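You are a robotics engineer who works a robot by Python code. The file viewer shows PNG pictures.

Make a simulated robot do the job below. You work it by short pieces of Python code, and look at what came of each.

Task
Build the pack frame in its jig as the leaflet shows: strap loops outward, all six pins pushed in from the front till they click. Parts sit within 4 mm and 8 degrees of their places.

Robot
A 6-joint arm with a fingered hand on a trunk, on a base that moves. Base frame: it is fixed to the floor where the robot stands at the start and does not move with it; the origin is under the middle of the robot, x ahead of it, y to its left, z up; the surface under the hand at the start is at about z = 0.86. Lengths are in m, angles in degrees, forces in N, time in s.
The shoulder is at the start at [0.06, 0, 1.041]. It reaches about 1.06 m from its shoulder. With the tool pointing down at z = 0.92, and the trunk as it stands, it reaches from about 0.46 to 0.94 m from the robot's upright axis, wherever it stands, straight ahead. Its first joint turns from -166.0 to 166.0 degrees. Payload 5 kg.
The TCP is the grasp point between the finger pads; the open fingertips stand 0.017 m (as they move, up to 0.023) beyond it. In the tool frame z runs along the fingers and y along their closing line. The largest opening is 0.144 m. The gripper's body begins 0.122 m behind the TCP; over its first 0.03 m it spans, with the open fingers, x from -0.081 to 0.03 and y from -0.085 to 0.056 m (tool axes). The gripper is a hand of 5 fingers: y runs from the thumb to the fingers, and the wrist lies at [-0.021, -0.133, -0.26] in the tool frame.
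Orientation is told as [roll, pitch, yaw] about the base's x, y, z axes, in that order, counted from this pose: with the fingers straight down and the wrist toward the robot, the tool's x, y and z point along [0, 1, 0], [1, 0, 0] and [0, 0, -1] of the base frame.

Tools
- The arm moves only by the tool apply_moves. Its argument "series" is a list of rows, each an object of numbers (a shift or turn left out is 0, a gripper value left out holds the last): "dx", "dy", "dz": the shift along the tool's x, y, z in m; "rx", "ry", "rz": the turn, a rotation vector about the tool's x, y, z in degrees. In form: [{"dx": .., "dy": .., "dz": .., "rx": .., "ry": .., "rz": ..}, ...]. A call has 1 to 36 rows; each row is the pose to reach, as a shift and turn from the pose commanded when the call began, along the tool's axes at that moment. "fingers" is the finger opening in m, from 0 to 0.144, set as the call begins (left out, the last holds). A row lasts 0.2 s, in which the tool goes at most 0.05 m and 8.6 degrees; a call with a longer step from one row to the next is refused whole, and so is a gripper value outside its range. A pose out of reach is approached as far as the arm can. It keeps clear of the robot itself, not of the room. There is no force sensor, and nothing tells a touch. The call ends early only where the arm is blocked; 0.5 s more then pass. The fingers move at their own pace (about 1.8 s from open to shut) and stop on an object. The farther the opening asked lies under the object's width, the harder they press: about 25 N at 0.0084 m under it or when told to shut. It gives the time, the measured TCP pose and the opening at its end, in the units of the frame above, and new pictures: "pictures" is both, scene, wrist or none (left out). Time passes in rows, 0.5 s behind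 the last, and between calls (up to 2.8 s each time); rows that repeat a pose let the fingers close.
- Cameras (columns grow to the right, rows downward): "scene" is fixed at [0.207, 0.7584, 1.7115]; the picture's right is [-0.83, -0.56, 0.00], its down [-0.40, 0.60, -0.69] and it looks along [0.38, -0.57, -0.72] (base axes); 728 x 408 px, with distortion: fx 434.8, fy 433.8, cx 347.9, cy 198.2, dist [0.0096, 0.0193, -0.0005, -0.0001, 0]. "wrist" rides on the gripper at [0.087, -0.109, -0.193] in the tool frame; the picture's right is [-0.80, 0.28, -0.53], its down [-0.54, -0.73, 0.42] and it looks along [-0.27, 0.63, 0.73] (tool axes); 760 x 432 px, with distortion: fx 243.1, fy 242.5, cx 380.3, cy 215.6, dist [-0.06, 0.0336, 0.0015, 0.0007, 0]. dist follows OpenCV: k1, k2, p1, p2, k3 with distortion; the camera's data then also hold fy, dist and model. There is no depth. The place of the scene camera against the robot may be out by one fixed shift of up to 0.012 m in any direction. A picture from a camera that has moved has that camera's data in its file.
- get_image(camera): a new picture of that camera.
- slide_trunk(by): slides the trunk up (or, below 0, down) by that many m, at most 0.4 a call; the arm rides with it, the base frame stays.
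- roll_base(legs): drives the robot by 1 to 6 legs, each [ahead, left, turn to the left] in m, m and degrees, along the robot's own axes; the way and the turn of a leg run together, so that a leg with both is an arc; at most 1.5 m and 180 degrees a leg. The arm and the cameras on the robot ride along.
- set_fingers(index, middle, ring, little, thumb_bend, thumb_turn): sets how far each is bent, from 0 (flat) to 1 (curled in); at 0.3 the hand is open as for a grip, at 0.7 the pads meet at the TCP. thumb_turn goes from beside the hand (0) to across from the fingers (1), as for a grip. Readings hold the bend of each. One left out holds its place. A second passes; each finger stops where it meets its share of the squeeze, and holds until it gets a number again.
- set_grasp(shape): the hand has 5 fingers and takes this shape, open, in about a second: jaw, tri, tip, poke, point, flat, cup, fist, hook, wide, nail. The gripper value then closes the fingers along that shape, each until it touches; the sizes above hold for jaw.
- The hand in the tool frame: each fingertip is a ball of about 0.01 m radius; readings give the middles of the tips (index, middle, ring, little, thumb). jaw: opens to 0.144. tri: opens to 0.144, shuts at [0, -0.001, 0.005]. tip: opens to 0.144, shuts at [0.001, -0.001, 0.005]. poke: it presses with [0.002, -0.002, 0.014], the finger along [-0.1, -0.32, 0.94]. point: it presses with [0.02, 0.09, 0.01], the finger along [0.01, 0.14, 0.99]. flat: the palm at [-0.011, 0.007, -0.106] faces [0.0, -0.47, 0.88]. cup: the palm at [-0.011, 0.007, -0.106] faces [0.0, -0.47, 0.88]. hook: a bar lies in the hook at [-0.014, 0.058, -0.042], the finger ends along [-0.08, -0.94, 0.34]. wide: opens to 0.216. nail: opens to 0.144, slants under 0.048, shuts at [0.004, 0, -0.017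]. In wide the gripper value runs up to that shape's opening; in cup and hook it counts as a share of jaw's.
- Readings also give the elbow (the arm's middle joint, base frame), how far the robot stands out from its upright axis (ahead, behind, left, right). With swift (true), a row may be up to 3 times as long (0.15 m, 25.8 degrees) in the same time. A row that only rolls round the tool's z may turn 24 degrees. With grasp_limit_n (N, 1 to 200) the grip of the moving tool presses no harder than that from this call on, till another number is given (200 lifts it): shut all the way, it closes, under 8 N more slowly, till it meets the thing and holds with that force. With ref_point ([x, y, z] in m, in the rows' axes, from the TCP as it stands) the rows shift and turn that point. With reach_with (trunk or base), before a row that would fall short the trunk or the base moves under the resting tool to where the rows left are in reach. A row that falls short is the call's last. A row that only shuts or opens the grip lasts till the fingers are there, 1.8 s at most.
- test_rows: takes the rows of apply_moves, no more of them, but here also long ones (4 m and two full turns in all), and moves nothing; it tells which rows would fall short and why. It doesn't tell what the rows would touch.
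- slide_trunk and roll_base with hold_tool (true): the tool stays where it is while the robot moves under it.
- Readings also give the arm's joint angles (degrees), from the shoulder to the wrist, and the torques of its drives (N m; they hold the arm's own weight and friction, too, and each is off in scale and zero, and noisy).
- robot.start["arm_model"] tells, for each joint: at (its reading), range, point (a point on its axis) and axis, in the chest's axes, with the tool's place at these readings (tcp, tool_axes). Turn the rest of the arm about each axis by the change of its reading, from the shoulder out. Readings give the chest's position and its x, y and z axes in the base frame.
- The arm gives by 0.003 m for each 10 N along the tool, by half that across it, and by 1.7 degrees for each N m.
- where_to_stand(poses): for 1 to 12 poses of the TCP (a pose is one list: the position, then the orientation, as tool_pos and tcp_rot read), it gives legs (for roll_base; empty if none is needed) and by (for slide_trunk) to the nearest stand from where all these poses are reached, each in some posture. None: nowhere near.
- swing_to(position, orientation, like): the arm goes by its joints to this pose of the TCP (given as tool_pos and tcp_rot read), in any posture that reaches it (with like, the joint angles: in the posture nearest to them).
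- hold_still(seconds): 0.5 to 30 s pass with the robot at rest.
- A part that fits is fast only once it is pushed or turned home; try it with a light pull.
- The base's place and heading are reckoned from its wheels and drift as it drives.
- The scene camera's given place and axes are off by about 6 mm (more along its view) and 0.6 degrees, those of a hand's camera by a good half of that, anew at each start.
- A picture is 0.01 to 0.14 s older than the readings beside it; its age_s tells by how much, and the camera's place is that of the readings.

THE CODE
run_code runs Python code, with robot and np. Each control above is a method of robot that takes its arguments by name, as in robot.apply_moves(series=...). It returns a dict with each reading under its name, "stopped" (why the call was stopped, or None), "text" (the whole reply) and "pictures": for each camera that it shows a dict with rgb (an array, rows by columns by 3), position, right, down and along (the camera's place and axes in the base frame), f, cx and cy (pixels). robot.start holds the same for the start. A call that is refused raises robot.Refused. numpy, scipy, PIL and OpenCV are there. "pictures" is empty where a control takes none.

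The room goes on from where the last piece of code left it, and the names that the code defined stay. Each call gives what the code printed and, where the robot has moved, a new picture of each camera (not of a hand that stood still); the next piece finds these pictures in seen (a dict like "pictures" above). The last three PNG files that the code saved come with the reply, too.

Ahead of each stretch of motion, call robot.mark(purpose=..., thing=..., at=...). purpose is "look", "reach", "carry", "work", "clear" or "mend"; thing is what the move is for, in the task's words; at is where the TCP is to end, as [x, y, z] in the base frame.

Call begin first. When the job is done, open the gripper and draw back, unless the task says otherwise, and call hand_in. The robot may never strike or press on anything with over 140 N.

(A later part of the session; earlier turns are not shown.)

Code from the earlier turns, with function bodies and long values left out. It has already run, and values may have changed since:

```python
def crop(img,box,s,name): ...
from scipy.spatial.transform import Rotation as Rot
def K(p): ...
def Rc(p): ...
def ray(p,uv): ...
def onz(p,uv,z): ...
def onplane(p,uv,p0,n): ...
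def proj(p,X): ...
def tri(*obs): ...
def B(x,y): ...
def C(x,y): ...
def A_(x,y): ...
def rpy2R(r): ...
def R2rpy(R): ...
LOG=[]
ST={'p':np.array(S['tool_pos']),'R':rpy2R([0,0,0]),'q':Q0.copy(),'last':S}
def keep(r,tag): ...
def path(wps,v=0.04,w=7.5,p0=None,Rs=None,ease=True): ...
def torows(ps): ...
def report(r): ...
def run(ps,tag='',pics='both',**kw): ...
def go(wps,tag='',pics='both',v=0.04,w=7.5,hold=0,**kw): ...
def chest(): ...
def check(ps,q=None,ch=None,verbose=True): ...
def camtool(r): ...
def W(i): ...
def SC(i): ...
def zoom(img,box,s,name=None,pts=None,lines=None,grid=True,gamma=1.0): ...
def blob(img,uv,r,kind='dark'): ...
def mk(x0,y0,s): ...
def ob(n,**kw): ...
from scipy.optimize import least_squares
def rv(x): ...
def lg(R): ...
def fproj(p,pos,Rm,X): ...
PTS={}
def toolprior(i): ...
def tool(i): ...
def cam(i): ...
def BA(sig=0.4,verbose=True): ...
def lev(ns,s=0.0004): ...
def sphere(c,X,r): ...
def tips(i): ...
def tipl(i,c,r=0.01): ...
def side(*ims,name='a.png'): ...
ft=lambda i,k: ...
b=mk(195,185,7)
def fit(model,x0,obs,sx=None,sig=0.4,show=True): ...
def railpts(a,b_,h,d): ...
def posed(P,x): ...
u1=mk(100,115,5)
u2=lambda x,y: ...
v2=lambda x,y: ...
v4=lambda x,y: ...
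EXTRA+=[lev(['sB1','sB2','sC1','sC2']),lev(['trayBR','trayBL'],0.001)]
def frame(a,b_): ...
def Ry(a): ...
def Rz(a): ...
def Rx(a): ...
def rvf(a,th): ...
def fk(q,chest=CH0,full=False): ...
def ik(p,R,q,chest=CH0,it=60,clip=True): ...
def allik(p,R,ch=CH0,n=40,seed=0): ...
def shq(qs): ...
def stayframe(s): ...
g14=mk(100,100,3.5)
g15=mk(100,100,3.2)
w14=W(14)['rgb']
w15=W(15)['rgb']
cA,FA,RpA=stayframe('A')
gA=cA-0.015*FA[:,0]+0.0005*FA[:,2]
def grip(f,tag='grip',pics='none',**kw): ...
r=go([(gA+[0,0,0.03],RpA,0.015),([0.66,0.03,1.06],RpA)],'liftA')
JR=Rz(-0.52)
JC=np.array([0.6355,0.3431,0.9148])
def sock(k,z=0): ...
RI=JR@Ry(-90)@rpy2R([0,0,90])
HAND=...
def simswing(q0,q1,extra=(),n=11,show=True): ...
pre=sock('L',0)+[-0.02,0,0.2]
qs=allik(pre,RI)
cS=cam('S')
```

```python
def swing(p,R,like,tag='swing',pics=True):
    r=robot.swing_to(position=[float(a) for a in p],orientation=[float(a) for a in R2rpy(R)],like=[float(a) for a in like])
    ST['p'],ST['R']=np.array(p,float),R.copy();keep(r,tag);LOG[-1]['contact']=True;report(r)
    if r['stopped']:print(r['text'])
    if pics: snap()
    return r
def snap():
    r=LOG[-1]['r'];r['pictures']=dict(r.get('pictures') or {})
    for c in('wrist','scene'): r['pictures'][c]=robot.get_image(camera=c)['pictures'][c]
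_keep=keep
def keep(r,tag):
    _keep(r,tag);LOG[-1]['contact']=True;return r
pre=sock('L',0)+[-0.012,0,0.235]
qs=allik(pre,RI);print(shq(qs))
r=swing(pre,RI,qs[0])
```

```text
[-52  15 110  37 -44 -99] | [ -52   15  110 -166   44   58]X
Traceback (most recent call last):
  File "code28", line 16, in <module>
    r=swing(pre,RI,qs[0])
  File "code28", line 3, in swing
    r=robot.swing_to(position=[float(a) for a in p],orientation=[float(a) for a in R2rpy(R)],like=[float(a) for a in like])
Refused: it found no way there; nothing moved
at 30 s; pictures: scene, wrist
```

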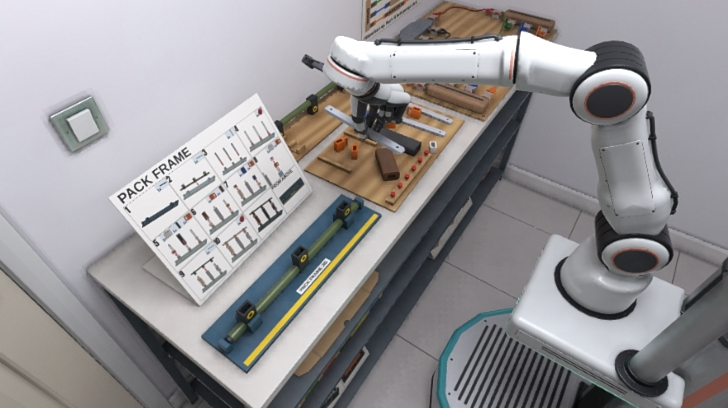

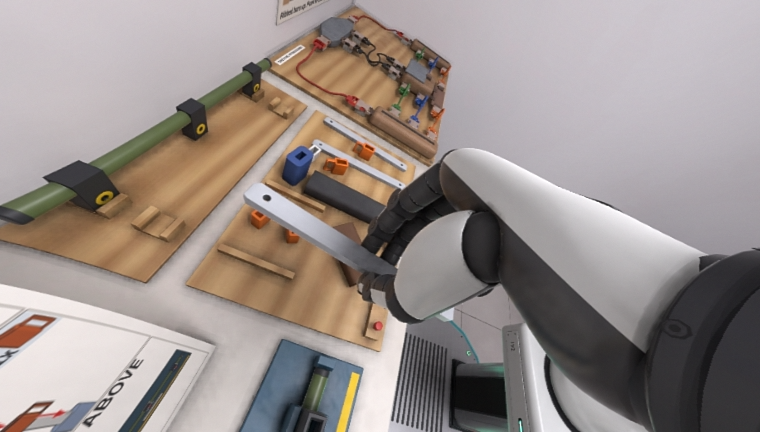

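```python
def posik(p,q,ch):
    q=q.copy()
    for _ in range(30):
        pp,RR,pts,axs=fk(q,ch,True);e=p-pp
        if np.linalg.norm(e)<1e-6:break
        J=np.cross(axs[:3],pp-pts[:3]).T;dq=np.linalg.solve(J.T@J+1e-6*np.eye(3),J.T@e);q[[0,1,3]]+=np.degrees(dq*min(1,.3/np.abs(dq).max()))
    return q
def jpath(p1,R1,q1,via=None,v=0.045,w=8.0,q0=None,p0=None,R0_=None,N=120):
    """wrist joints go linearly from now to q1, while the TCP follows a curve through via"""
    ch=chest();p0=ST['p'] if p0 is None else p0;R0_=ST['R'] if R0_ is None else R0_
    q0=ik(p0,R0_,ST['q'] if q0 is None else q0,ch)[0];q1=ik(p1,R1,q1,ch)[0]
    C_=np.array([p0]+[np.array(a,float) for a in (via or [])]+[p1]);from scipy.special import comb
    n=len(C_)-1;ps=[];qs=[]
    for s in np.linspace(0,1,N):
        p=sum(comb(n,k)*s**k*(1-s)**(n-k)*C_[k] for k in range(n+1));q=posik(p,q0+(q1-q0)*s,ch);ps.append((p,fk(q,ch)[1]));qs.append(q)
    ps[-1]=(np.array(p1),R1)
    return path(ps[1:],v,w,p0=p0,Rs=R0_),np.array(qs)
def showpath(ps,extra=(),step=3):
    for k,(p,R) in list(enumerate(ps))[::step]:
        E=p+np.array(extra).reshape(-1,3)@R.T;Hh=p+HAND@R.T
        print(k,p.round(3),'z',R[:,2].round(2),'held',' '.join(str(e.round(3)) for e in E),'hand minz %.3f maxx %.3f'%(Hh[:,2].min(),Hh[:,0].max()))
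pre=sock('L',0)+[-0.008,0,0.20]
q1=allik(pre,RI,chest())[0]
ps,qq=jpath(pre,RI,q1,via=[[0.62,0.3,1.12]]);print(len(ps),qq[::15].round())
showpath(ps,[[0.135,0,0.005],[-0.105,0,0.005]])
t=robot.test_rows(series=torows(ps[:36]));print(t)
```

```text
30 [[-17.  23.   0.  78. -71. 108.  81.]
 [-19.  15.   0.  85. -58.  88.  59.]
 [-21.   9.   0.  91. -44.  68.  37.]
 [-24.   4.   0.  97. -31.  49.  15.]
 [-27.   1.   0. 104. -17.  29.  -8.]
 [-32.  -0.   0. 110.  -4.   9. -30.]
 [-38.   2.   0. 114.   9. -10. -52.]
 [-45.   8.   0. 115.  23. -30. -74.]]
0 [0.659 0.037 1.062] z [ 0.09  0.01 -1.  ] held [0.794 0.038 1.069] [0.555 0.036 1.047] hand minz 1.047 maxx 0.744
3 [0.653 0.081 1.071] z [ 0.    0.08 -1.  ] held [0.777 0.134 1.07 ] [0.556 0.04  1.062] hand minz 1.056 maxx 0.700
6 [0.647 0.125 1.079] z [-0.06  0.09 -0.99] held [0.74  0.223 1.078] [0.574 0.05  1.072] hand minz 1.065 maxx 0.703
9 [0.642 0.171 1.087] z [-0.05  0.05 -1.  ] held [0.689 0.297 1.087] [0.605 0.073 1.079] hand minz 1.073 maxx 0.701
12 [0.637 0.218 1.095] z [ 0.03  0.   -1.  ] held [0.633 0.353 1.09 ] [0.642 0.113 1.09 ] hand minz 1.080 maxx 0.687
15 [0.634 0.267 1.102] z [ 0.19 -0.03 -0.98] held [0.582 0.391 1.083] [0.675 0.171 1.107] hand minz 1.087 maxx 0.686
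18 [0.63  0.32  1.107] z [ 0.42 -0.02 -0.91] held [0.55  0.419 1.062] [0.696 0.243 1.134] hand minz 1.094 maxx 0.665
21 [0.628 0.375 1.112] z [ 0.66  0.01 -0.75] held [0.544 0.445 1.032] [0.699 0.321 1.167] hand minz 1.101 maxx 0.638
24 [0.627 0.432 1.114] z [ 0.87  0.03 -0.49] held [0.567 0.474 1.001] [0.682 0.4   1.198] hand minz 1.091 maxx 0.640
27 [0.628 0.487 1.115] z [ 0.99  0.01 -0.17] held [0.61  0.502 0.982] [0.651 0.476 1.217] hand minz 1.033 maxx 0.643
{'stopped': None, 'text': 'would fall short: row 29 (row 29: the arm is stretched; short by 0.013 m and 250.0 degrees; another posture of the arm reaches the last pose; with reach_with the robot looks for a place from which the rows are in reach)\nfingertips at the last pose, as now bent (base frame): [[0.633, 0.529, 1.104], [0.633, 0.529, 1.129], [0.535, 0.507, 1.152], [0.528, 0.506, 1.168], [0.632, 0.494, 1.116]]', 'would fall short': 'row 29 (row 29: the arm is stretched; short by 0.013 m and 250.0 degrees; another posture of the arm reaches the last pose; with reach_with the robot looks for a place from which the rows are in reach)', 'fingertips at the last pose, as now bent (base frame)': [[0.633, 0.529, 1.104], [0.633, 0.529, 1.129], [0.535, 0.507, 1.152], [0.528, 0.506, 1.168], [0.632, 0.494, 1.116]], 'pictures': {}}
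at 30 s; pictures: scene, wrist
```

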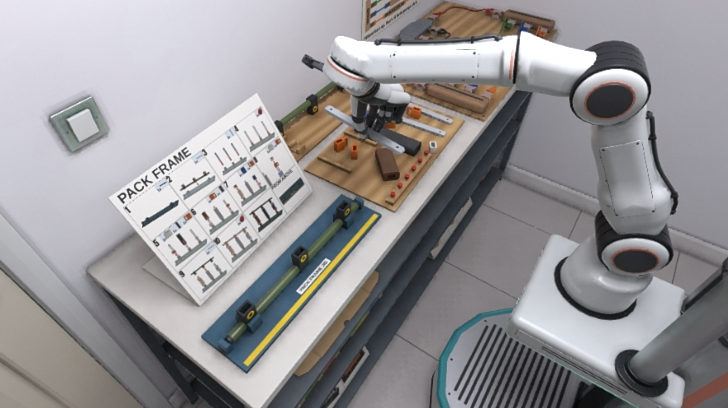

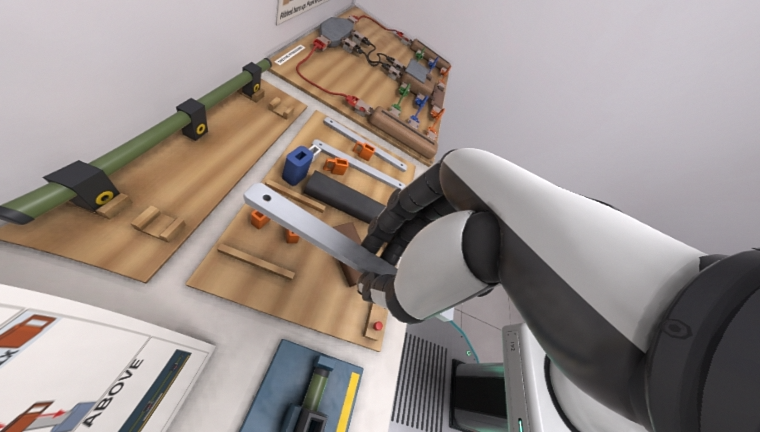

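```python
def torows(ps):
    out=[];prev=np.zeros(3)
    for p,R in ps:
        t=ST['R'].T@(p-ST['p']);v=np.degrees(Rot.from_matrix(ST['R'].T@R).as_rotvec());n=np.linalg.norm(v)
        if n>90:
            v2=v-360*v/n
            if np.linalg.norm(v2-prev)<np.linalg.norm(v-prev):v=v2
        prev=v
        out.append(dict(zip(['dx','dy','dz','rx','ry','rz'],[float(x) for x in np.r_[t,v]])))
    return out
rows=torows(ps);print(np.array([[r[k] for k in('rx','ry','rz')] for r in rows[-5:]]))
print(robot.test_rows(series=rows)['text'])
print(check(ps)[0][16:].round())
```

```text
[[ -85.7858   15.6434 -147.5653]
 [ -96.3936   13.3707 -145.274 ]
 [-106.7918   10.0263 -141.9364]
 [-116.7704    5.6413 -137.6089]
 [-121.5445    3.0849 -135.094 ]]
every row is in reach
fingertips at the last pose, as now bent (base frame): [[0.633, 0.529, 1.104], [0.633, 0.529, 1.129], [0.535, 0.507, 1.152], [0.528, 0.506, 1.168], [0.632, 0.494, 1.116]]
n 30 maxerr 0.0 maxstep [2. 4. 0. 2. 5. 7. 8.] end [-51.  18.   0. 111.  35. -48. -95.]
[[-27.   1.   0. 103. -18.  30.  -6.]
 [-28.   0.   0. 105. -14.  25. -13.]
 [-30.  -0.   0. 107. -10.  19. -19.]
 [-31.  -0.   0. 109.  -6.  13. -26.]
 [-33.  -0.   0. 111.  -2.   7. -33.]
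 [-35.   0.   0. 112.   1.   0. -39.]
 [-37.   1.   0. 114.   7.  -6. -47.]
 [-39.   3.   0. 114.  11. -13. -55.]
 [-41.   4.   0. 115.  16. -19. -62.]
 [-43.   7.   0. 115.  20. -26. -70.]
 [-46.   9.   0. 115.  25. -32. -77.]
 [-48.  13.   0. 114.  29. -39. -84.]
 [-50.  16.   0. 112.  33. -45. -91.]
 [-51.  18.   0. 111.  35. -48. -95.]]
at 30 s; pictures: scene, wrist
```

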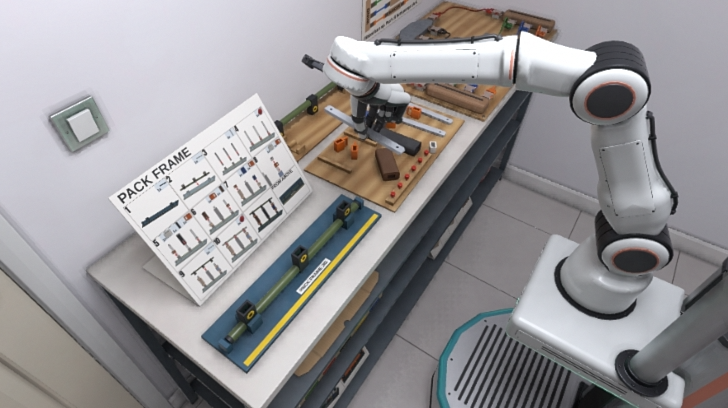

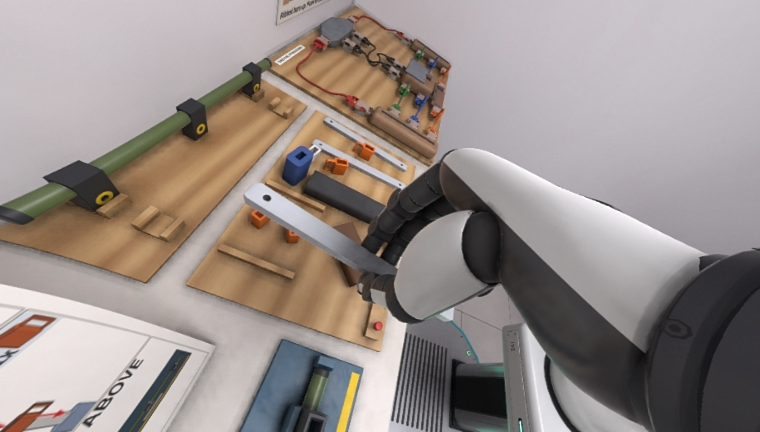

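```python
robot.mark(purpose='carry',thing='first stay',at=(sock('L')+[-0.005,0,0.118]).tolist())
r=run(ps,'toL');print(r['fingertips'])
i=len(LOG)-1
zoom(W(i)['rgb'],(100,60,440,330),4,'a.png',gamma=.7)
```

```text
#19 t=37.5 stop=None pos=[0.6269, 0.5123, 1.1163] rot=[-89.7, 0.3, 89.5] err_mm=[-2.1 -0.8  1.5] err_deg=[-0.3   0.3   0.02] open=0.0151 q=[-51.3, 17.4, 0.0, 111.4, 35.5, -47.6, -95.4] tq=[-0.16, -25.78, 1.0, -16.6, -0.79, -3.39, 0.13] chest=[0.0013, 0.0026, 1.0408]
[[0.0129, 0.0152, 0.0045], [-0.0125, 0.0159, 0.0048], [-0.0366, -0.0061, -0.0931], [-0.0529, -0.0078, -0.1003], [-0.0004, -0.0195, 0.0044]]
at 38 s; pictures: scene, wrist, a.png
```

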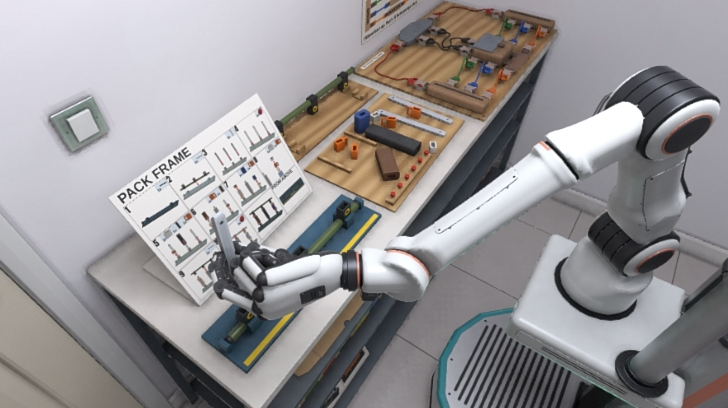

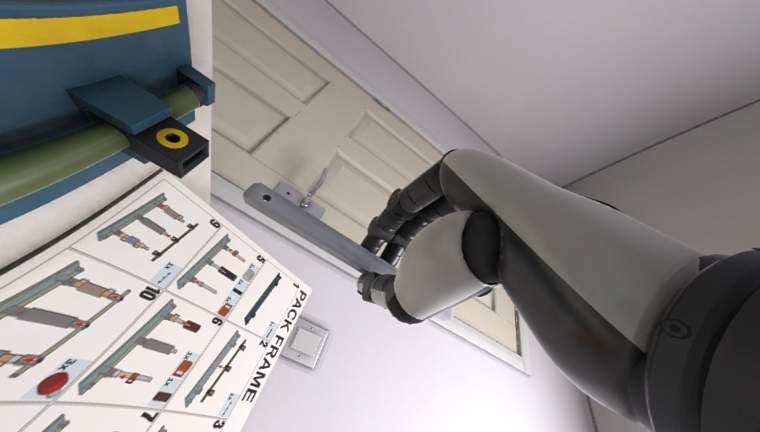

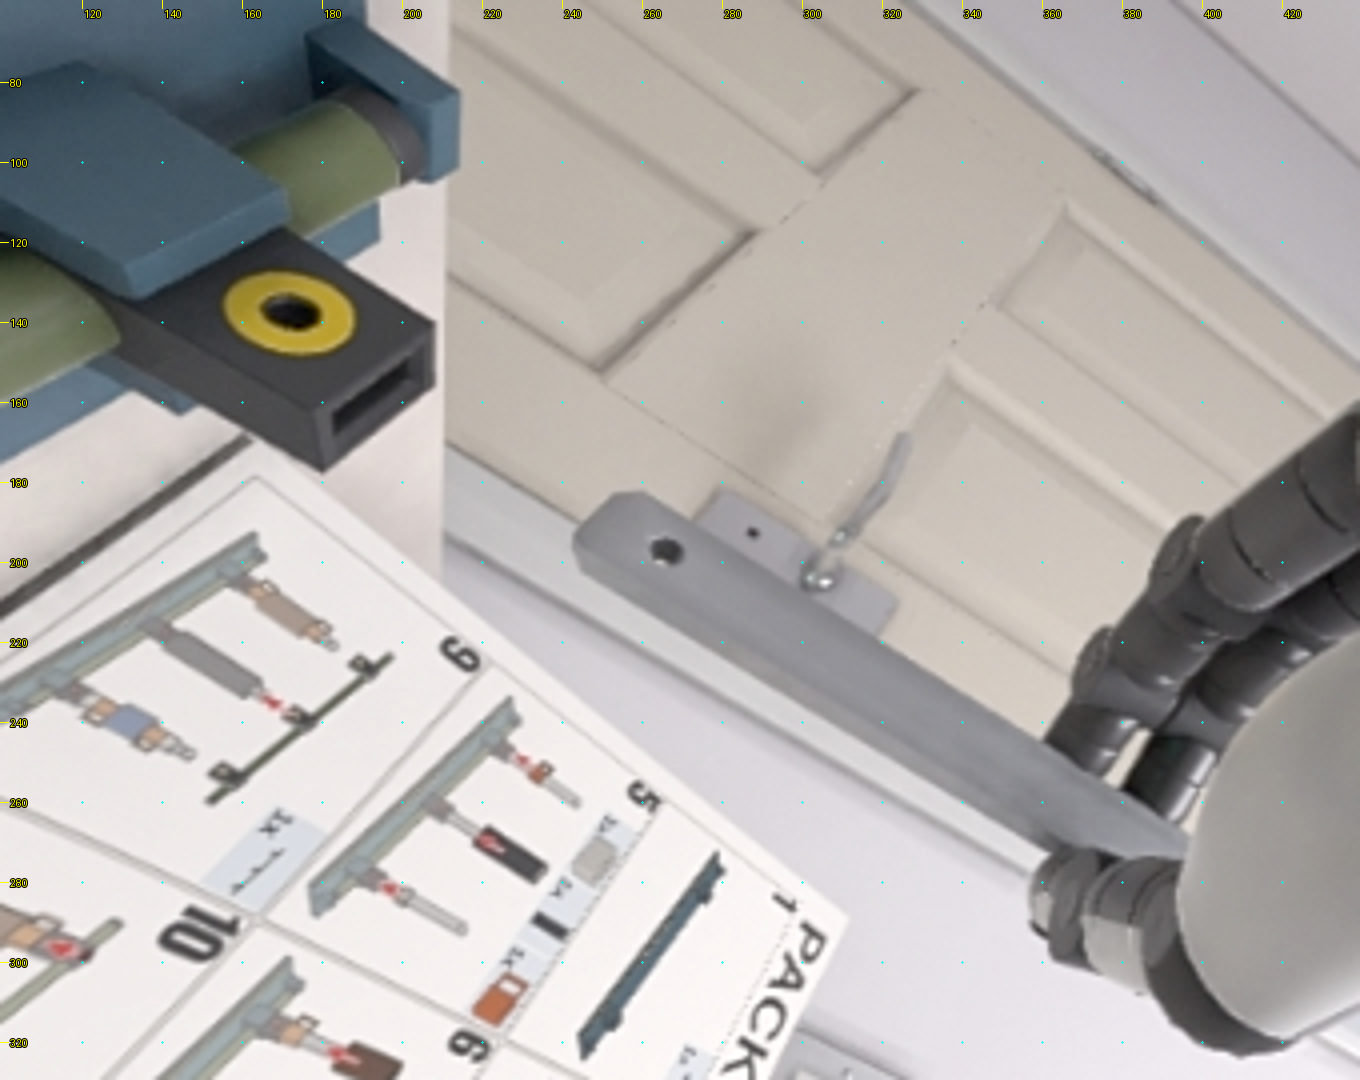

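```python
from scipy.spatial import ConvexHull
from scipy.ndimage import map_coordinates,gaussian_filter
def poly(V):
    V=np.array(V,float);h=ConvexHull(V);E={}
    for s,eq in zip(h.simplices,h.equations):
        for a,b_ in((0,1),(1,2),(0,2)): E.setdefault(tuple(sorted((s[a],s[b_]))),[]).append(eq[:3])
    return [(V[a],V[b_],ns) for (a,b_),ns in E.items() if ns[0]@ns[1]<0.9995]
def box(x0,x1,y0,y1,z0,z1): return poly([[x,y,z] for x in(x0,x1) for y in(y0,y1) for z in(z0,z1)])
def loop(P,n): return [(np.array(P[k],float),np.array(P[(k+1)%len(P)],float),[np.array(n,float)]*2) for k in range(len(P))]
def circ(c,n,r,N=16):
    n=np.array(n,float);a=np.cross(n,[0.31,0.52,0.8]);a/=np.linalg.norm(a);b_=np.cross(n,a)
    return loop([np.array(c)+r*(np.cos(t)*a+np.sin(t)*b_) for t in np.arange(N)*2*np.pi/N],n)
def visible(E,p,R,c,sil=False):
    o=R.T@(np.array(c['position'])-p);out=[]
    for a,b_,ns in E:
        d=o-(a+b_)/2;d/=np.linalg.norm(d);f=[n@d>0.02 for n in ns]
        if (f[0]!=f[1]) or (f[0] and (not sil or ns[0]@ns[1]>.9999)): out.append((a,b_))
    return out
def wire(E,p,R,c,col=(0,255,0,170),sil=False):
    return [(proj(c,p+(a+np.outer(np.linspace(0,1,8),b_-a))@R.T),col) for a,b_ in visible(E,p,R,c,sil)]
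def vcam(v): return cam('S') if isinstance(v,str) else cam(v)
def vimg(v): return SC(int(v[1:]))['rgb'] if isinstance(v,str) else W(v)['rgb']
def efit(E,p,R,views,sp=0.003,sr=3,rad=(3,2,1.5),pts=(),posefun=None,sil=False,thr=6,show=True):
    """edge fit. views: (view, ok(uv,Xobj)) ; posefun(view,p,R)->world pose; pts: (view,Xobj,uv,sigma)"""
    pf=posefun or (lambda v,p,R:(p,R));x=np.zeros(6);sx=np.r_[np.ones(3)*sp,np.radians(np.ones(3)*sr)]
    cs={v:vcam(v) for v in [a[0] for a in views]+[a[0] for a in pts]}
    def pr(v,x,X):
        pw,Rw=pf(v,p+x[:3],rv(x[3:])@R);c=cs[v];return fproj(c,c['position'],np.c_[c['right'],c['down'],c['along']],pw+X@Rw.T)
    for r_ in rad:
        M=[]
        for v,ok in views:
            img=gaussian_filter(vimg(v).astype(float)**0.7*5.3,(0.5,0.5,0));pw,Rw=pf(v,p+x[:3],rv(x[3:])@R);Xs=[];Ns=[];Us=[]
            for a,b_ in visible(E,pw,Rw,cs[v],sil):
                L=np.linalg.norm(np.diff(pr(v,x,np.array([a,b_])),axis=0));n=max(1,int(L/3))
                if L<1.2 or L>2000: continue
                X=a+np.outer((np.arange(n)+.5)/n,b_-a);u=pr(v,x,X);t=pr(v,x,X+(b_-a)*0.01)-u;t/=np.linalg.norm(t,axis=1)[:,None];nn=np.c_[-t[:,1],t[:,0]]
                for Xk,uk,nk,tk in zip(X,u,nn,t):
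                    if not(4<uk[0]<img.shape[1]-4 and 4<uk[1]<img.shape[0]-4) or (ok and not ok(uk,Xk)):continue
                    s=np.arange(-r_-.5,r_+.51,.25);pr_=0
                    for o in(-.7,0,.7):
                        q=uk+o*tk+np.outer(s,nk);pr_=pr_+np.array([map_coordinates(img[...,ch],[q[:,1],q[:,0]],order=1) for ch in range(3)]).T/3
                    gm=np.linalg.norm(pr_[4:]-pr_[:-4],axis=1);sm=s[2:-2];k=np.argmax(gm*np.exp(-sm**2/(4*r_**2)))
                    while 0<k<len(gm)-1 and max(gm[k-1],gm[k+1])>gm[k]: k+=1 if gm[k+1]>gm[k-1] else -1
                    if gm[k]<thr or k in(0,len(gm)-1):continue
                    lo,hi=max(0,k-3),min(len(gm),k+4);ww=np.clip(gm[lo:hi]-0.7*gm[k],0,None)
                    Xs.append(Xk);Ns.append(nk);Us.append(uk+nk*(ww@sm[lo:hi])/ww.sum())
            if Xs:M.append((v,np.array(Xs),np.array(Ns),np.array(Us)))
        def res(x):
            e=np.concatenate([((pr(v,x,X)-U)*N).sum(1) for v,X,N,U in M]+[[]])/0.35
            return np.concatenate([np.sign(e)*np.sqrt(np.log1p(e*e))*0.6]+[(pr(v,x,np.array([X]))[0]-uv)/s for v,X,uv,s in pts]+[x/sx])
        s=least_squares(res,x,x_scale=1e-3);x=s.x
    sd=np.sqrt(np.diag(np.linalg.inv(s.jac.T@s.jac)))
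    if show: print('efit',[(v,len(X),float(np.median(np.abs(((pr(v,x,X)-U)*N).sum(1))).round(2))) for v,X,N,U in M],'d',(x[:3]*1e3).round(1),np.degrees(x[3:]).round(2),'sd',(sd[:3]*1e3).round(2),np.degrees(sd[3:]).round(2),[(pr(v,x,np.array([X]))[0]-uv).round(1).tolist() for v,X,uv,s in pts])
    return p+x[:3],rv(x[3:])@R
def inhand(v,p,R):
    t,Rt=tool(int(v[1:]) if isinstance(v,str) else v);return t+Rt@p,Rt@R
STAY=poly([[s*0.115,y*0.01,z*0.005] for s in(1,-1) for y in(1,-1) for z in(1,-1)]+[[s*0.12,y*0.0072,z*0.003] for s in(1,-1) for y in(1,-1) for z in(1,-1)])+circ([0.103,0,-0.005],[0,0,-1],0.0036)+circ([-0.103,0,-0.005],[0,0,-1],0.0036)
SOCK=box(-.0111,.0111,-.016,.016,-.0408,.0166)+circ([-.0113,0,0],[-1,0,0],0.0105)
hp,hR=np.array([0.015,-0.002,0.0055]),np.eye(3)
w19=W(19)['rgb'];g=mk(100,60,4)
ob('yLF',w19=(178,5.5));ob('yLB',w19=(180,23));ob('lFRb',w19=(67,90.5));ob('J1',w19=blob(w19,g(290,313),18,'yellow'),S=blob(SC(15)['rgb'],(249.5,313),5,'yellow'))
side(zoom(w19,(50,0,230,190),5,gamma=.7),zoom(w19,(235,170,295,230),10,gamma=.7,lines=wire(STAY,*inhand(19,hp,hR),cam(19))))
side(zoom(SC(18)['rgb'],(315,90,415,165),8,lines=wire(STAY,*inhand(18,hp,hR),cam('S'))),zoom(SC(19)['rgb'],(200,200,270,340),6,lines=wire(STAY,*inhand(19,hp,hR),cam('S'))),name='b.png')
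```

```text
at 38 s; pictures: a.png, b.png
```

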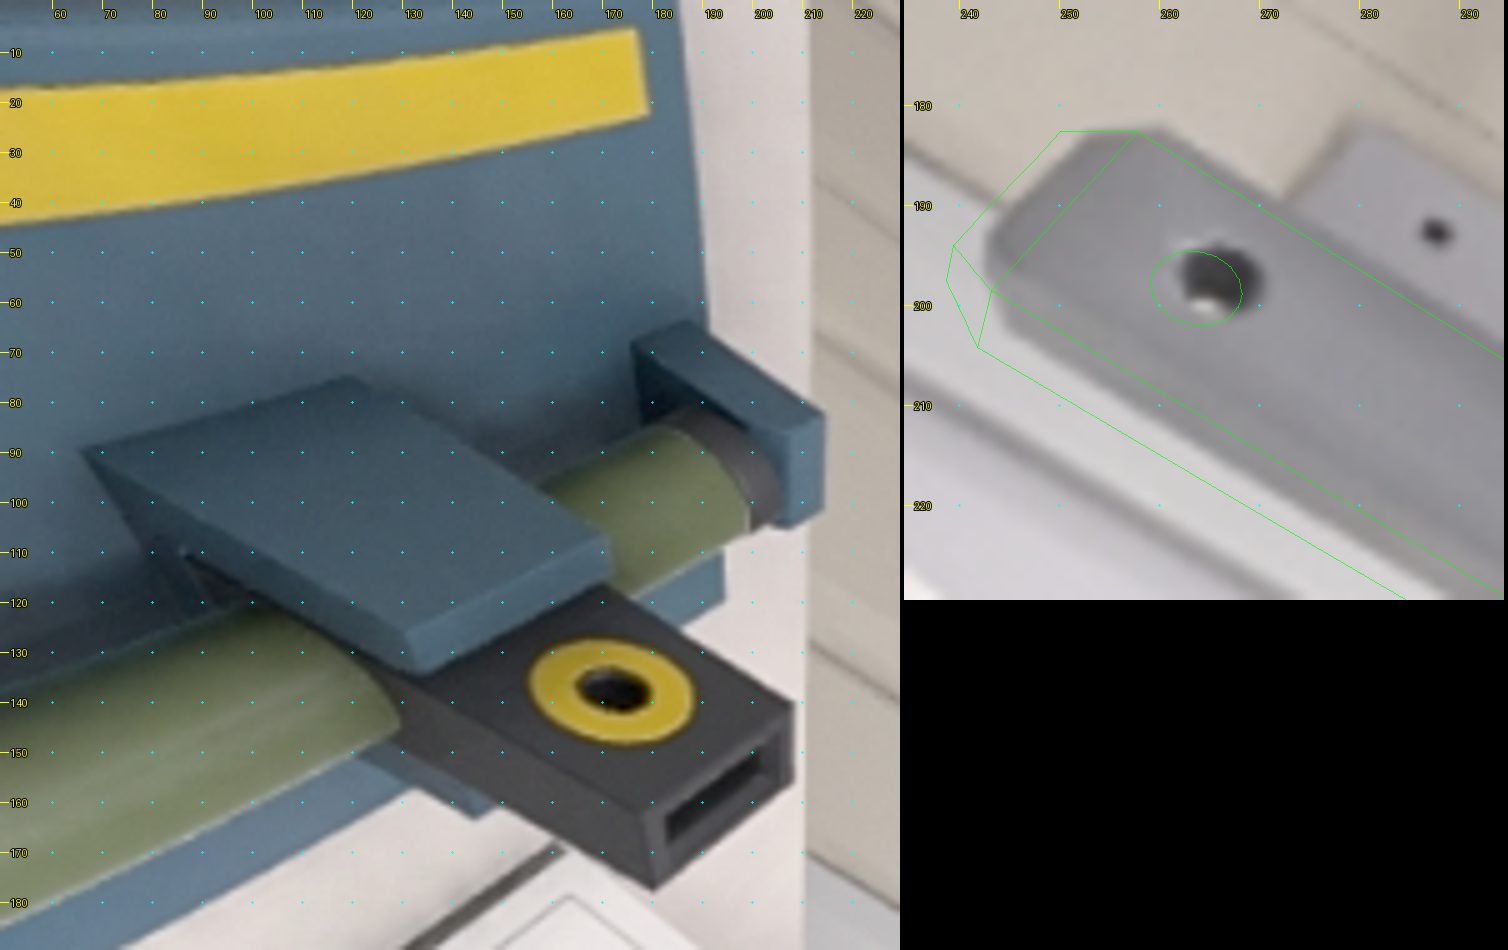

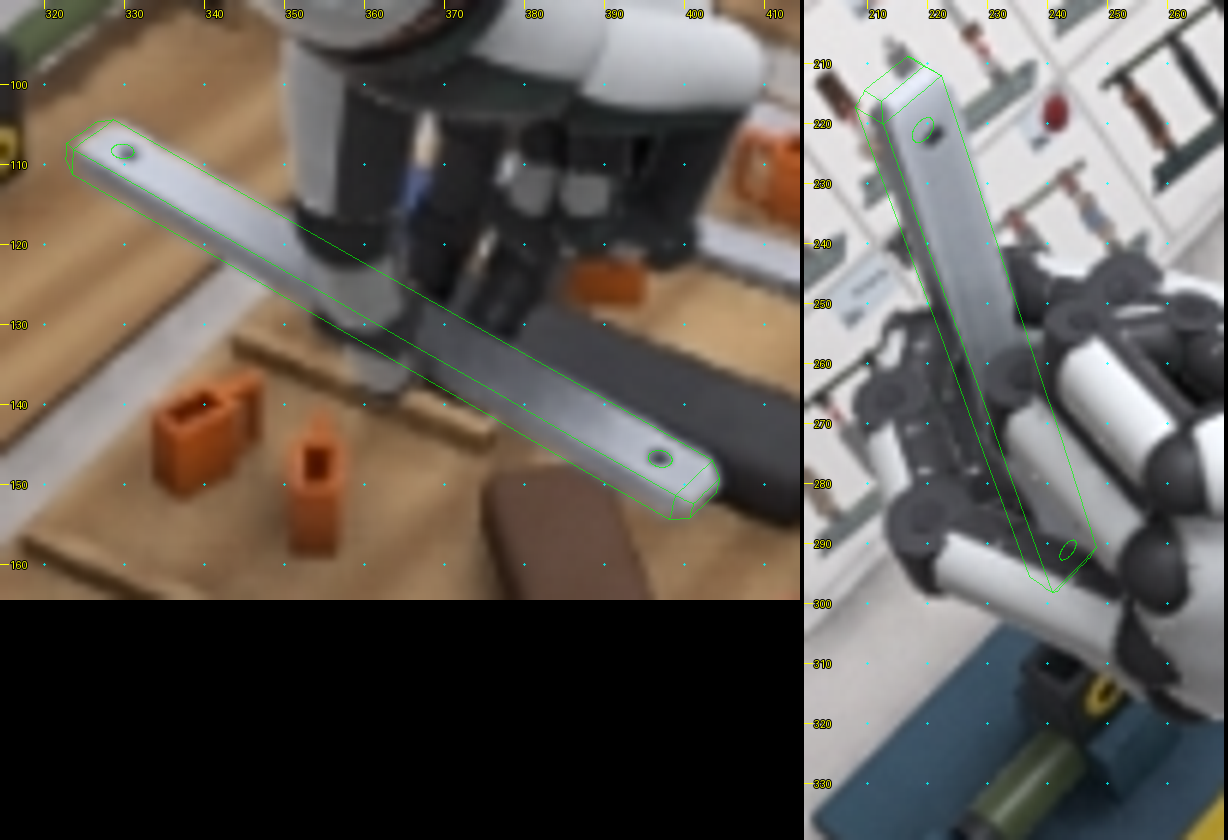

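```python
g=mk(50,0,5)
ob('yLF',w19=g(637,28));ob('yLB',w19=g(651,114));ob('lFRb',w19=g(77,451));ob('stLFRb',w19=g(630,343));ob('lFLb',w19=g(350,374),S=b(402,1043));ob('J1',w19=g(613,690))
ob('J1tFL',w19=g(793,704),w12=u1(372,154));ob('J1tFR',w19=g(643,814),w12=u1(583,286));ob('J1tBR',w19=g(654,892),w12=u1(681,206));ob('J1tBL',w19=g(795,782),w12=u1(488,78))
EXTRA.append(lev(['lFLb','lFRb'],0.0006));EXTRA.append(lev(['J1tFL','J1tFR','J1tBR','J1tBL'],0.0004))
BA(verbose=False)
for n in ['J1','J2','J1tFL','J1tFR','J1tBR','J1tBL','lFRb','lFLb']: print(n,PTS[n])
sp_,sR_=efit(SOCK,sock('L'),JR,[(19,lambda u,X:X[2]>-0.014)],sp=0.001,sr=0.5);print(sp_)
okS=lambda u,X:X[0]>0.02
hp,hR=efit(STAY,np.array([0.014,-0.002,0.0045]),np.eye(3),[(19,okS),(18,okS),('S18',lambda u,X:X[0]>0.045 or X[0]<-0.05),('S19',lambda u,X:X[0]<-0.05)],posefun=inhand,sil=True,sp=0.002,sr=2,
  pts=[('S18',[0.103,0,-.005],blob(SC(18)['rgb'],(330.3,108.5),2),.4),('S18',[-0.103,0,-.005],blob(SC(18)['rgb'],(396.8,146.6),2),.4),('S19',[-0.103,0,-.005],(221,221.7),.5)])
print(hp,np.degrees(lg(hR)))
pw,Rw=inhand(19,hp,hR);print('tip',pw+Rw@[0.12,0,0],'rot err',np.degrees(lg(Rw@RI.T)))
side(zoom(w19,(120,100,330,260),6,gamma=.7,lines=wire(STAY,pw,Rw,cam(19))+wire(SOCK,sp_,sR_,cam(19))))
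```

```text
cost 115.6 scene [ 9.025  -1.2408  7.4496] [0.3296 0.1484 0.6885] mount [-0.7108 -2.9622 -2.0153] +- [0.4742 0.5037 0.5062] [0.0561 0.0968 0.3156] off [-0.1029  0.1061  0.0966]
tobs W [0.4 0.1]
tobs W [-0.6 -0.1]
tobs W [ 1.5 -0. ]
tobs W [-0.2  0.6]
tobs W [-0.4  0.5]
tobs W [-0.3  0.6]
tobs 0 [-0.4  0.2]
tobs 0 [-0.   0.2]
tobs 1 [-0.4 -0.1]
tobs 1 [-0.6 -0.4]
tobs 1 [-0.1  0.6]
S n 48 rms 0.26 [] 
0 n 35 rms 0.22 [] (array([ 0.4, -0.2,  0.2]), array([-0.06, -0.01, -0.07]))
1 n 35 rms 0.22 [] (array([ 0.2, -0.6,  0.7]), array([-0.1 ,  0.06, -0.07]))
2 n 26 rms 0.15 [] (array([-1.1, -0.1, -0.1]), array([0.01, 0.49, 0.07]))
4 n 21 rms 0.23 [] (array([ 0.1,  1.3, -0.3]), array([0.03, 0.05, 0.17]))
7 n 11 rms 0.34 [] (array([ 0.8, -0.4,  0.1]), array([-0.08, -0.03, -0.18]))
8 n 11 rms 0.28 [] (array([-0.8, -1.8,  1. ]), array([ 0.16,  0.09, -0.08]))
9 n 13 rms 0.24 [] (array([-1.8, -2.4,  0.4]), array([-0.05,  0.13, -0.15]))
10 n 7 rms 0.28 [] (array([-0.6, -0.9,  8.7]), array([ 0.01, -0.11, -0.33]))
12 n 12 rms 0.24 [] (array([-1. ,  1.7,  2.6]), array([ 0.21, -0.03, -0.09]))
14 n 6 rms 0.43 [('trayFL', [1.3, 0.3])] (array([-1.8,  0.1,  3. ]), array([-0.1 , -0.02,  0.04]))
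15 n 17 rms 0.41 [('trayFL', [-1.4, 0.3]), ('jBRt', [1.3, 0.4])] (array([ 0.7, -0.8, -0.2]), array([-0.16, -0.06,  0.  ]))
19 n 10 rms 0.25 [] (array([-2.4, -0.1,  0. ]), array([-0.29,  0.18, -0.  ]))
J1 [0.6256 0.5138 0.9156]
J2 [0.6241 0.3434 0.9147]
J1tFL [0.6259 0.5294 0.9325]
J1tFR [0.6253 0.4979 0.9328]
J1tBR [0.6468 0.4973 0.9328]
J1tBL [0.6476 0.5295 0.9326]
lFRb [0.6145 0.4984 0.8689]
lFLb [0.6147 0.5299 0.8687]
efit [(19, 104, 0.25)] d [0.8 1.  0.6] [-0.03  0.35  0.76] sd [0.61 0.35 0.3 ] [0.34 0.35 0.35] []
[0.6379 0.5141 0.9154]
efit [(19, 88, 0.2), (18, 87, 0.33), ('S18', 34, 0.07), ('S19', 19, 0.29)] d [1.  1.5 1.4] [ 1.07 -1.33  1.42] sd [0.21 0.22 0.37] [1.41 0.23 0.14] [[0.3, 0.1], [0.1, -0.1], [-0.1, 0.2]]
[ 0.015  -0.0005  0.0059] [ 1.074  -1.327   1.4215]
tip [0.635  0.5147 0.9799] rot err [ 1.1142 -1.1615 -1.075 ]
at 38 s; pictures: a.png
```

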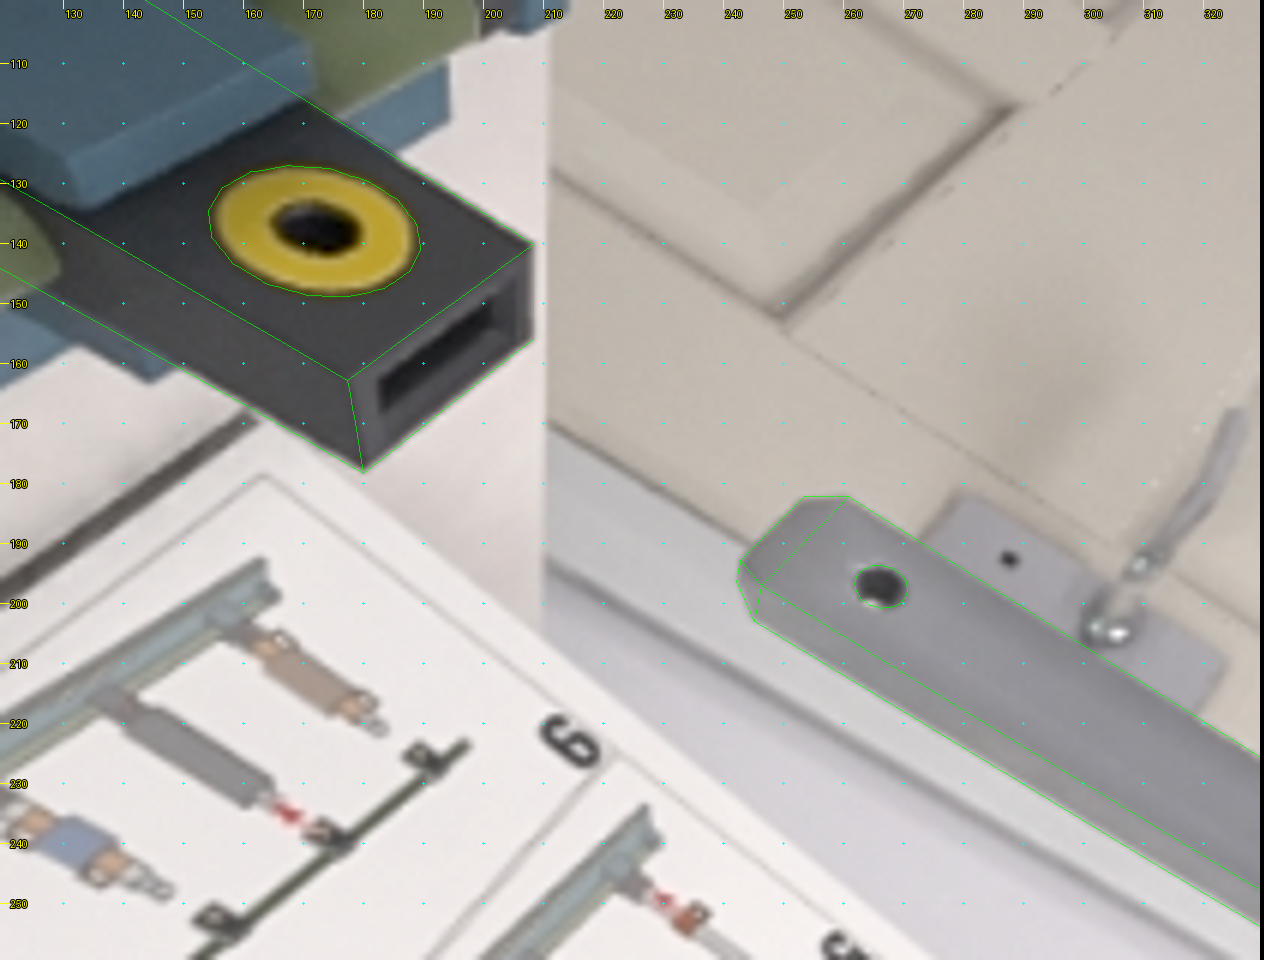

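```python
SOCK=box(-.011,.011,-.016,.016,-.0408,.017)+circ([-.0112,0,0],[-1,0,0],0.0099)
def cmdfor(Xw,Rw,hX,hR,view):
    """commanded pose that puts the held point hX (tool frame) at Xw with the held frame at Rw; the offset between command and true pose is taken from view"""
    t,Rt=tool(view);pc,Rcm=LOG[view]['cmd'];Rn=Rw@hR.T
    return Xw-Rn@hX+(pc-t),(Rcm@Rt.T)@Rn
JC=np.array([0.6351,0.3436,0.9152]);print(sock('L'))
tipH=hp+hR@[0.12,0,0]
pc,Rcm=cmdfor(sock('L',0.017+0.004),RI,tipH,hR,19)
r=go([(pc,Rcm,0.015)],'mouthL');i=len(LOG)-1
pw,Rw=inhand(i,hp,hR)
sp_,sR_=efit(SOCK,sock('L'),JR,[(i,lambda u,X:-0.014<X[2]<0.016 or X[0]<-0.01)],sp=0.001,sr=0.2);print('socket',sp_,'tip',pw+Rw@[0.12,0,0],np.degrees(lg(Rw@RI.T)))
side(zoom(W(i)['rgb'],(170,130,310,240),8,gamma=.7,lines=wire(STAY,pw,Rw,cam(i))+wire(SOCK,sp_,sR_,cam(i))))
```

```text
[0.6366 0.5136 0.9152]
#20 t=38.9 stop=None pos=[0.6319, 0.5133, 1.0722] rot=[-88.8, 1.2, 90.5] err_mm=[-1.5 -1.2  1. ] err_deg=[-0.08  0.04 -0.07] open=0.0151 q=[-50.3, 21.3, 0.0, 112.0, 32.1, -50.4, -90.5] tq=[-0.28, -27.03, 0.9, -16.01, -0.51, -3.2, 0.08] chest=[0.0013, 0.0027, 1.0409]
efit [(20, 72, 0.21)] d [0.4 0.8 0.9] [0.06 0.05 0.05] sd [0.62 0.37 0.29] [0.19 0.19 0.19] []
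socket [0.6371 0.5143 0.9161] tip [0.6372 0.5142 0.9365] [ 0.2303 -0.0908 -0.0786]
at 39 s; pictures: scene, wrist, a.png
```

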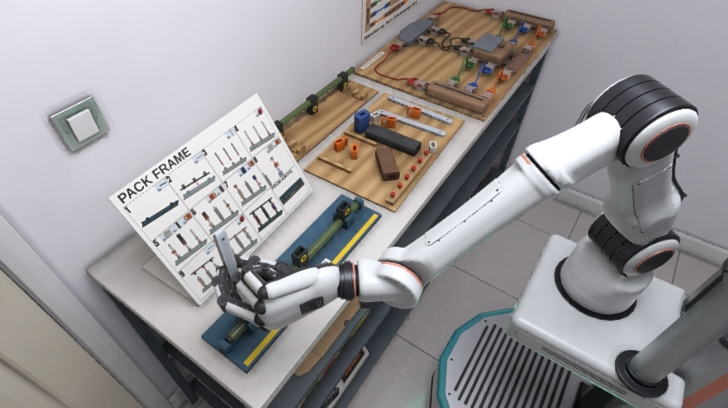

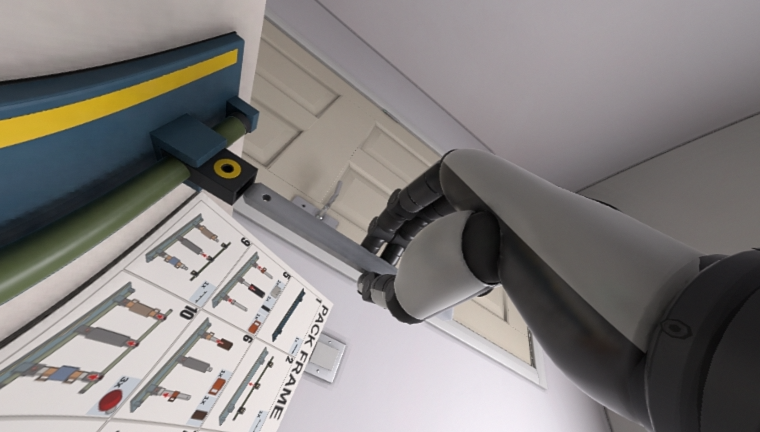

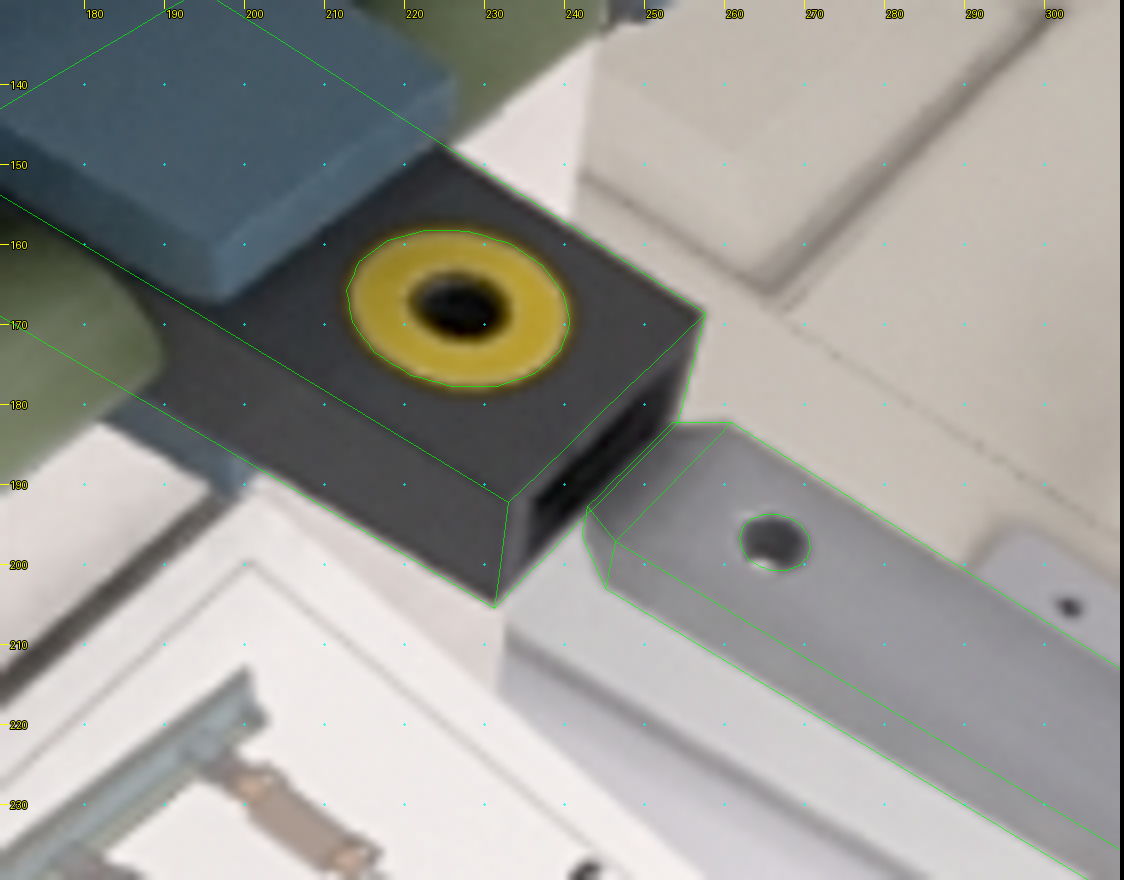

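```python
robot.mark(purpose='work',thing='first stay',at=(ST['p']+[0,0,-0.038]).tolist())
r=go([(ST['p']+[0,0,-0.041],None,0.008)],'inL');i=len(LOG)-1
pw,Rw=inhand(i,hp,hR);print('tip',pw+Rw@[0.12,0,0])
side(zoom(W(i)['rgb'],(200,140,400,300),6,gamma=.6,lines=wire(STAY,pw,Rw,cam(i))+wire(SOCK,sp_,sR_,cam(i))))
```

```text
#21 t=40.7 stop=None pos=[0.6328, 0.5162, 1.0344] rot=[-89.1, 1.0, 90.5] err_mm=[-0.6  1.7  4.2] err_deg=[ 0.12 -0.26 -0.06] open=0.0151 q=[-50.4, 25.8, 0.0, 112.3, 32.3, -56.2, -86.8] tq=[-0.34, -24.31, 0.71, -12.26, -0.27, -1.62, 0.43] chest=[0.0011, 0.0025, 1.041]
tip [0.6396 0.5166 0.899 ]
at 41 s; pictures: scene, wrist, a.png
```

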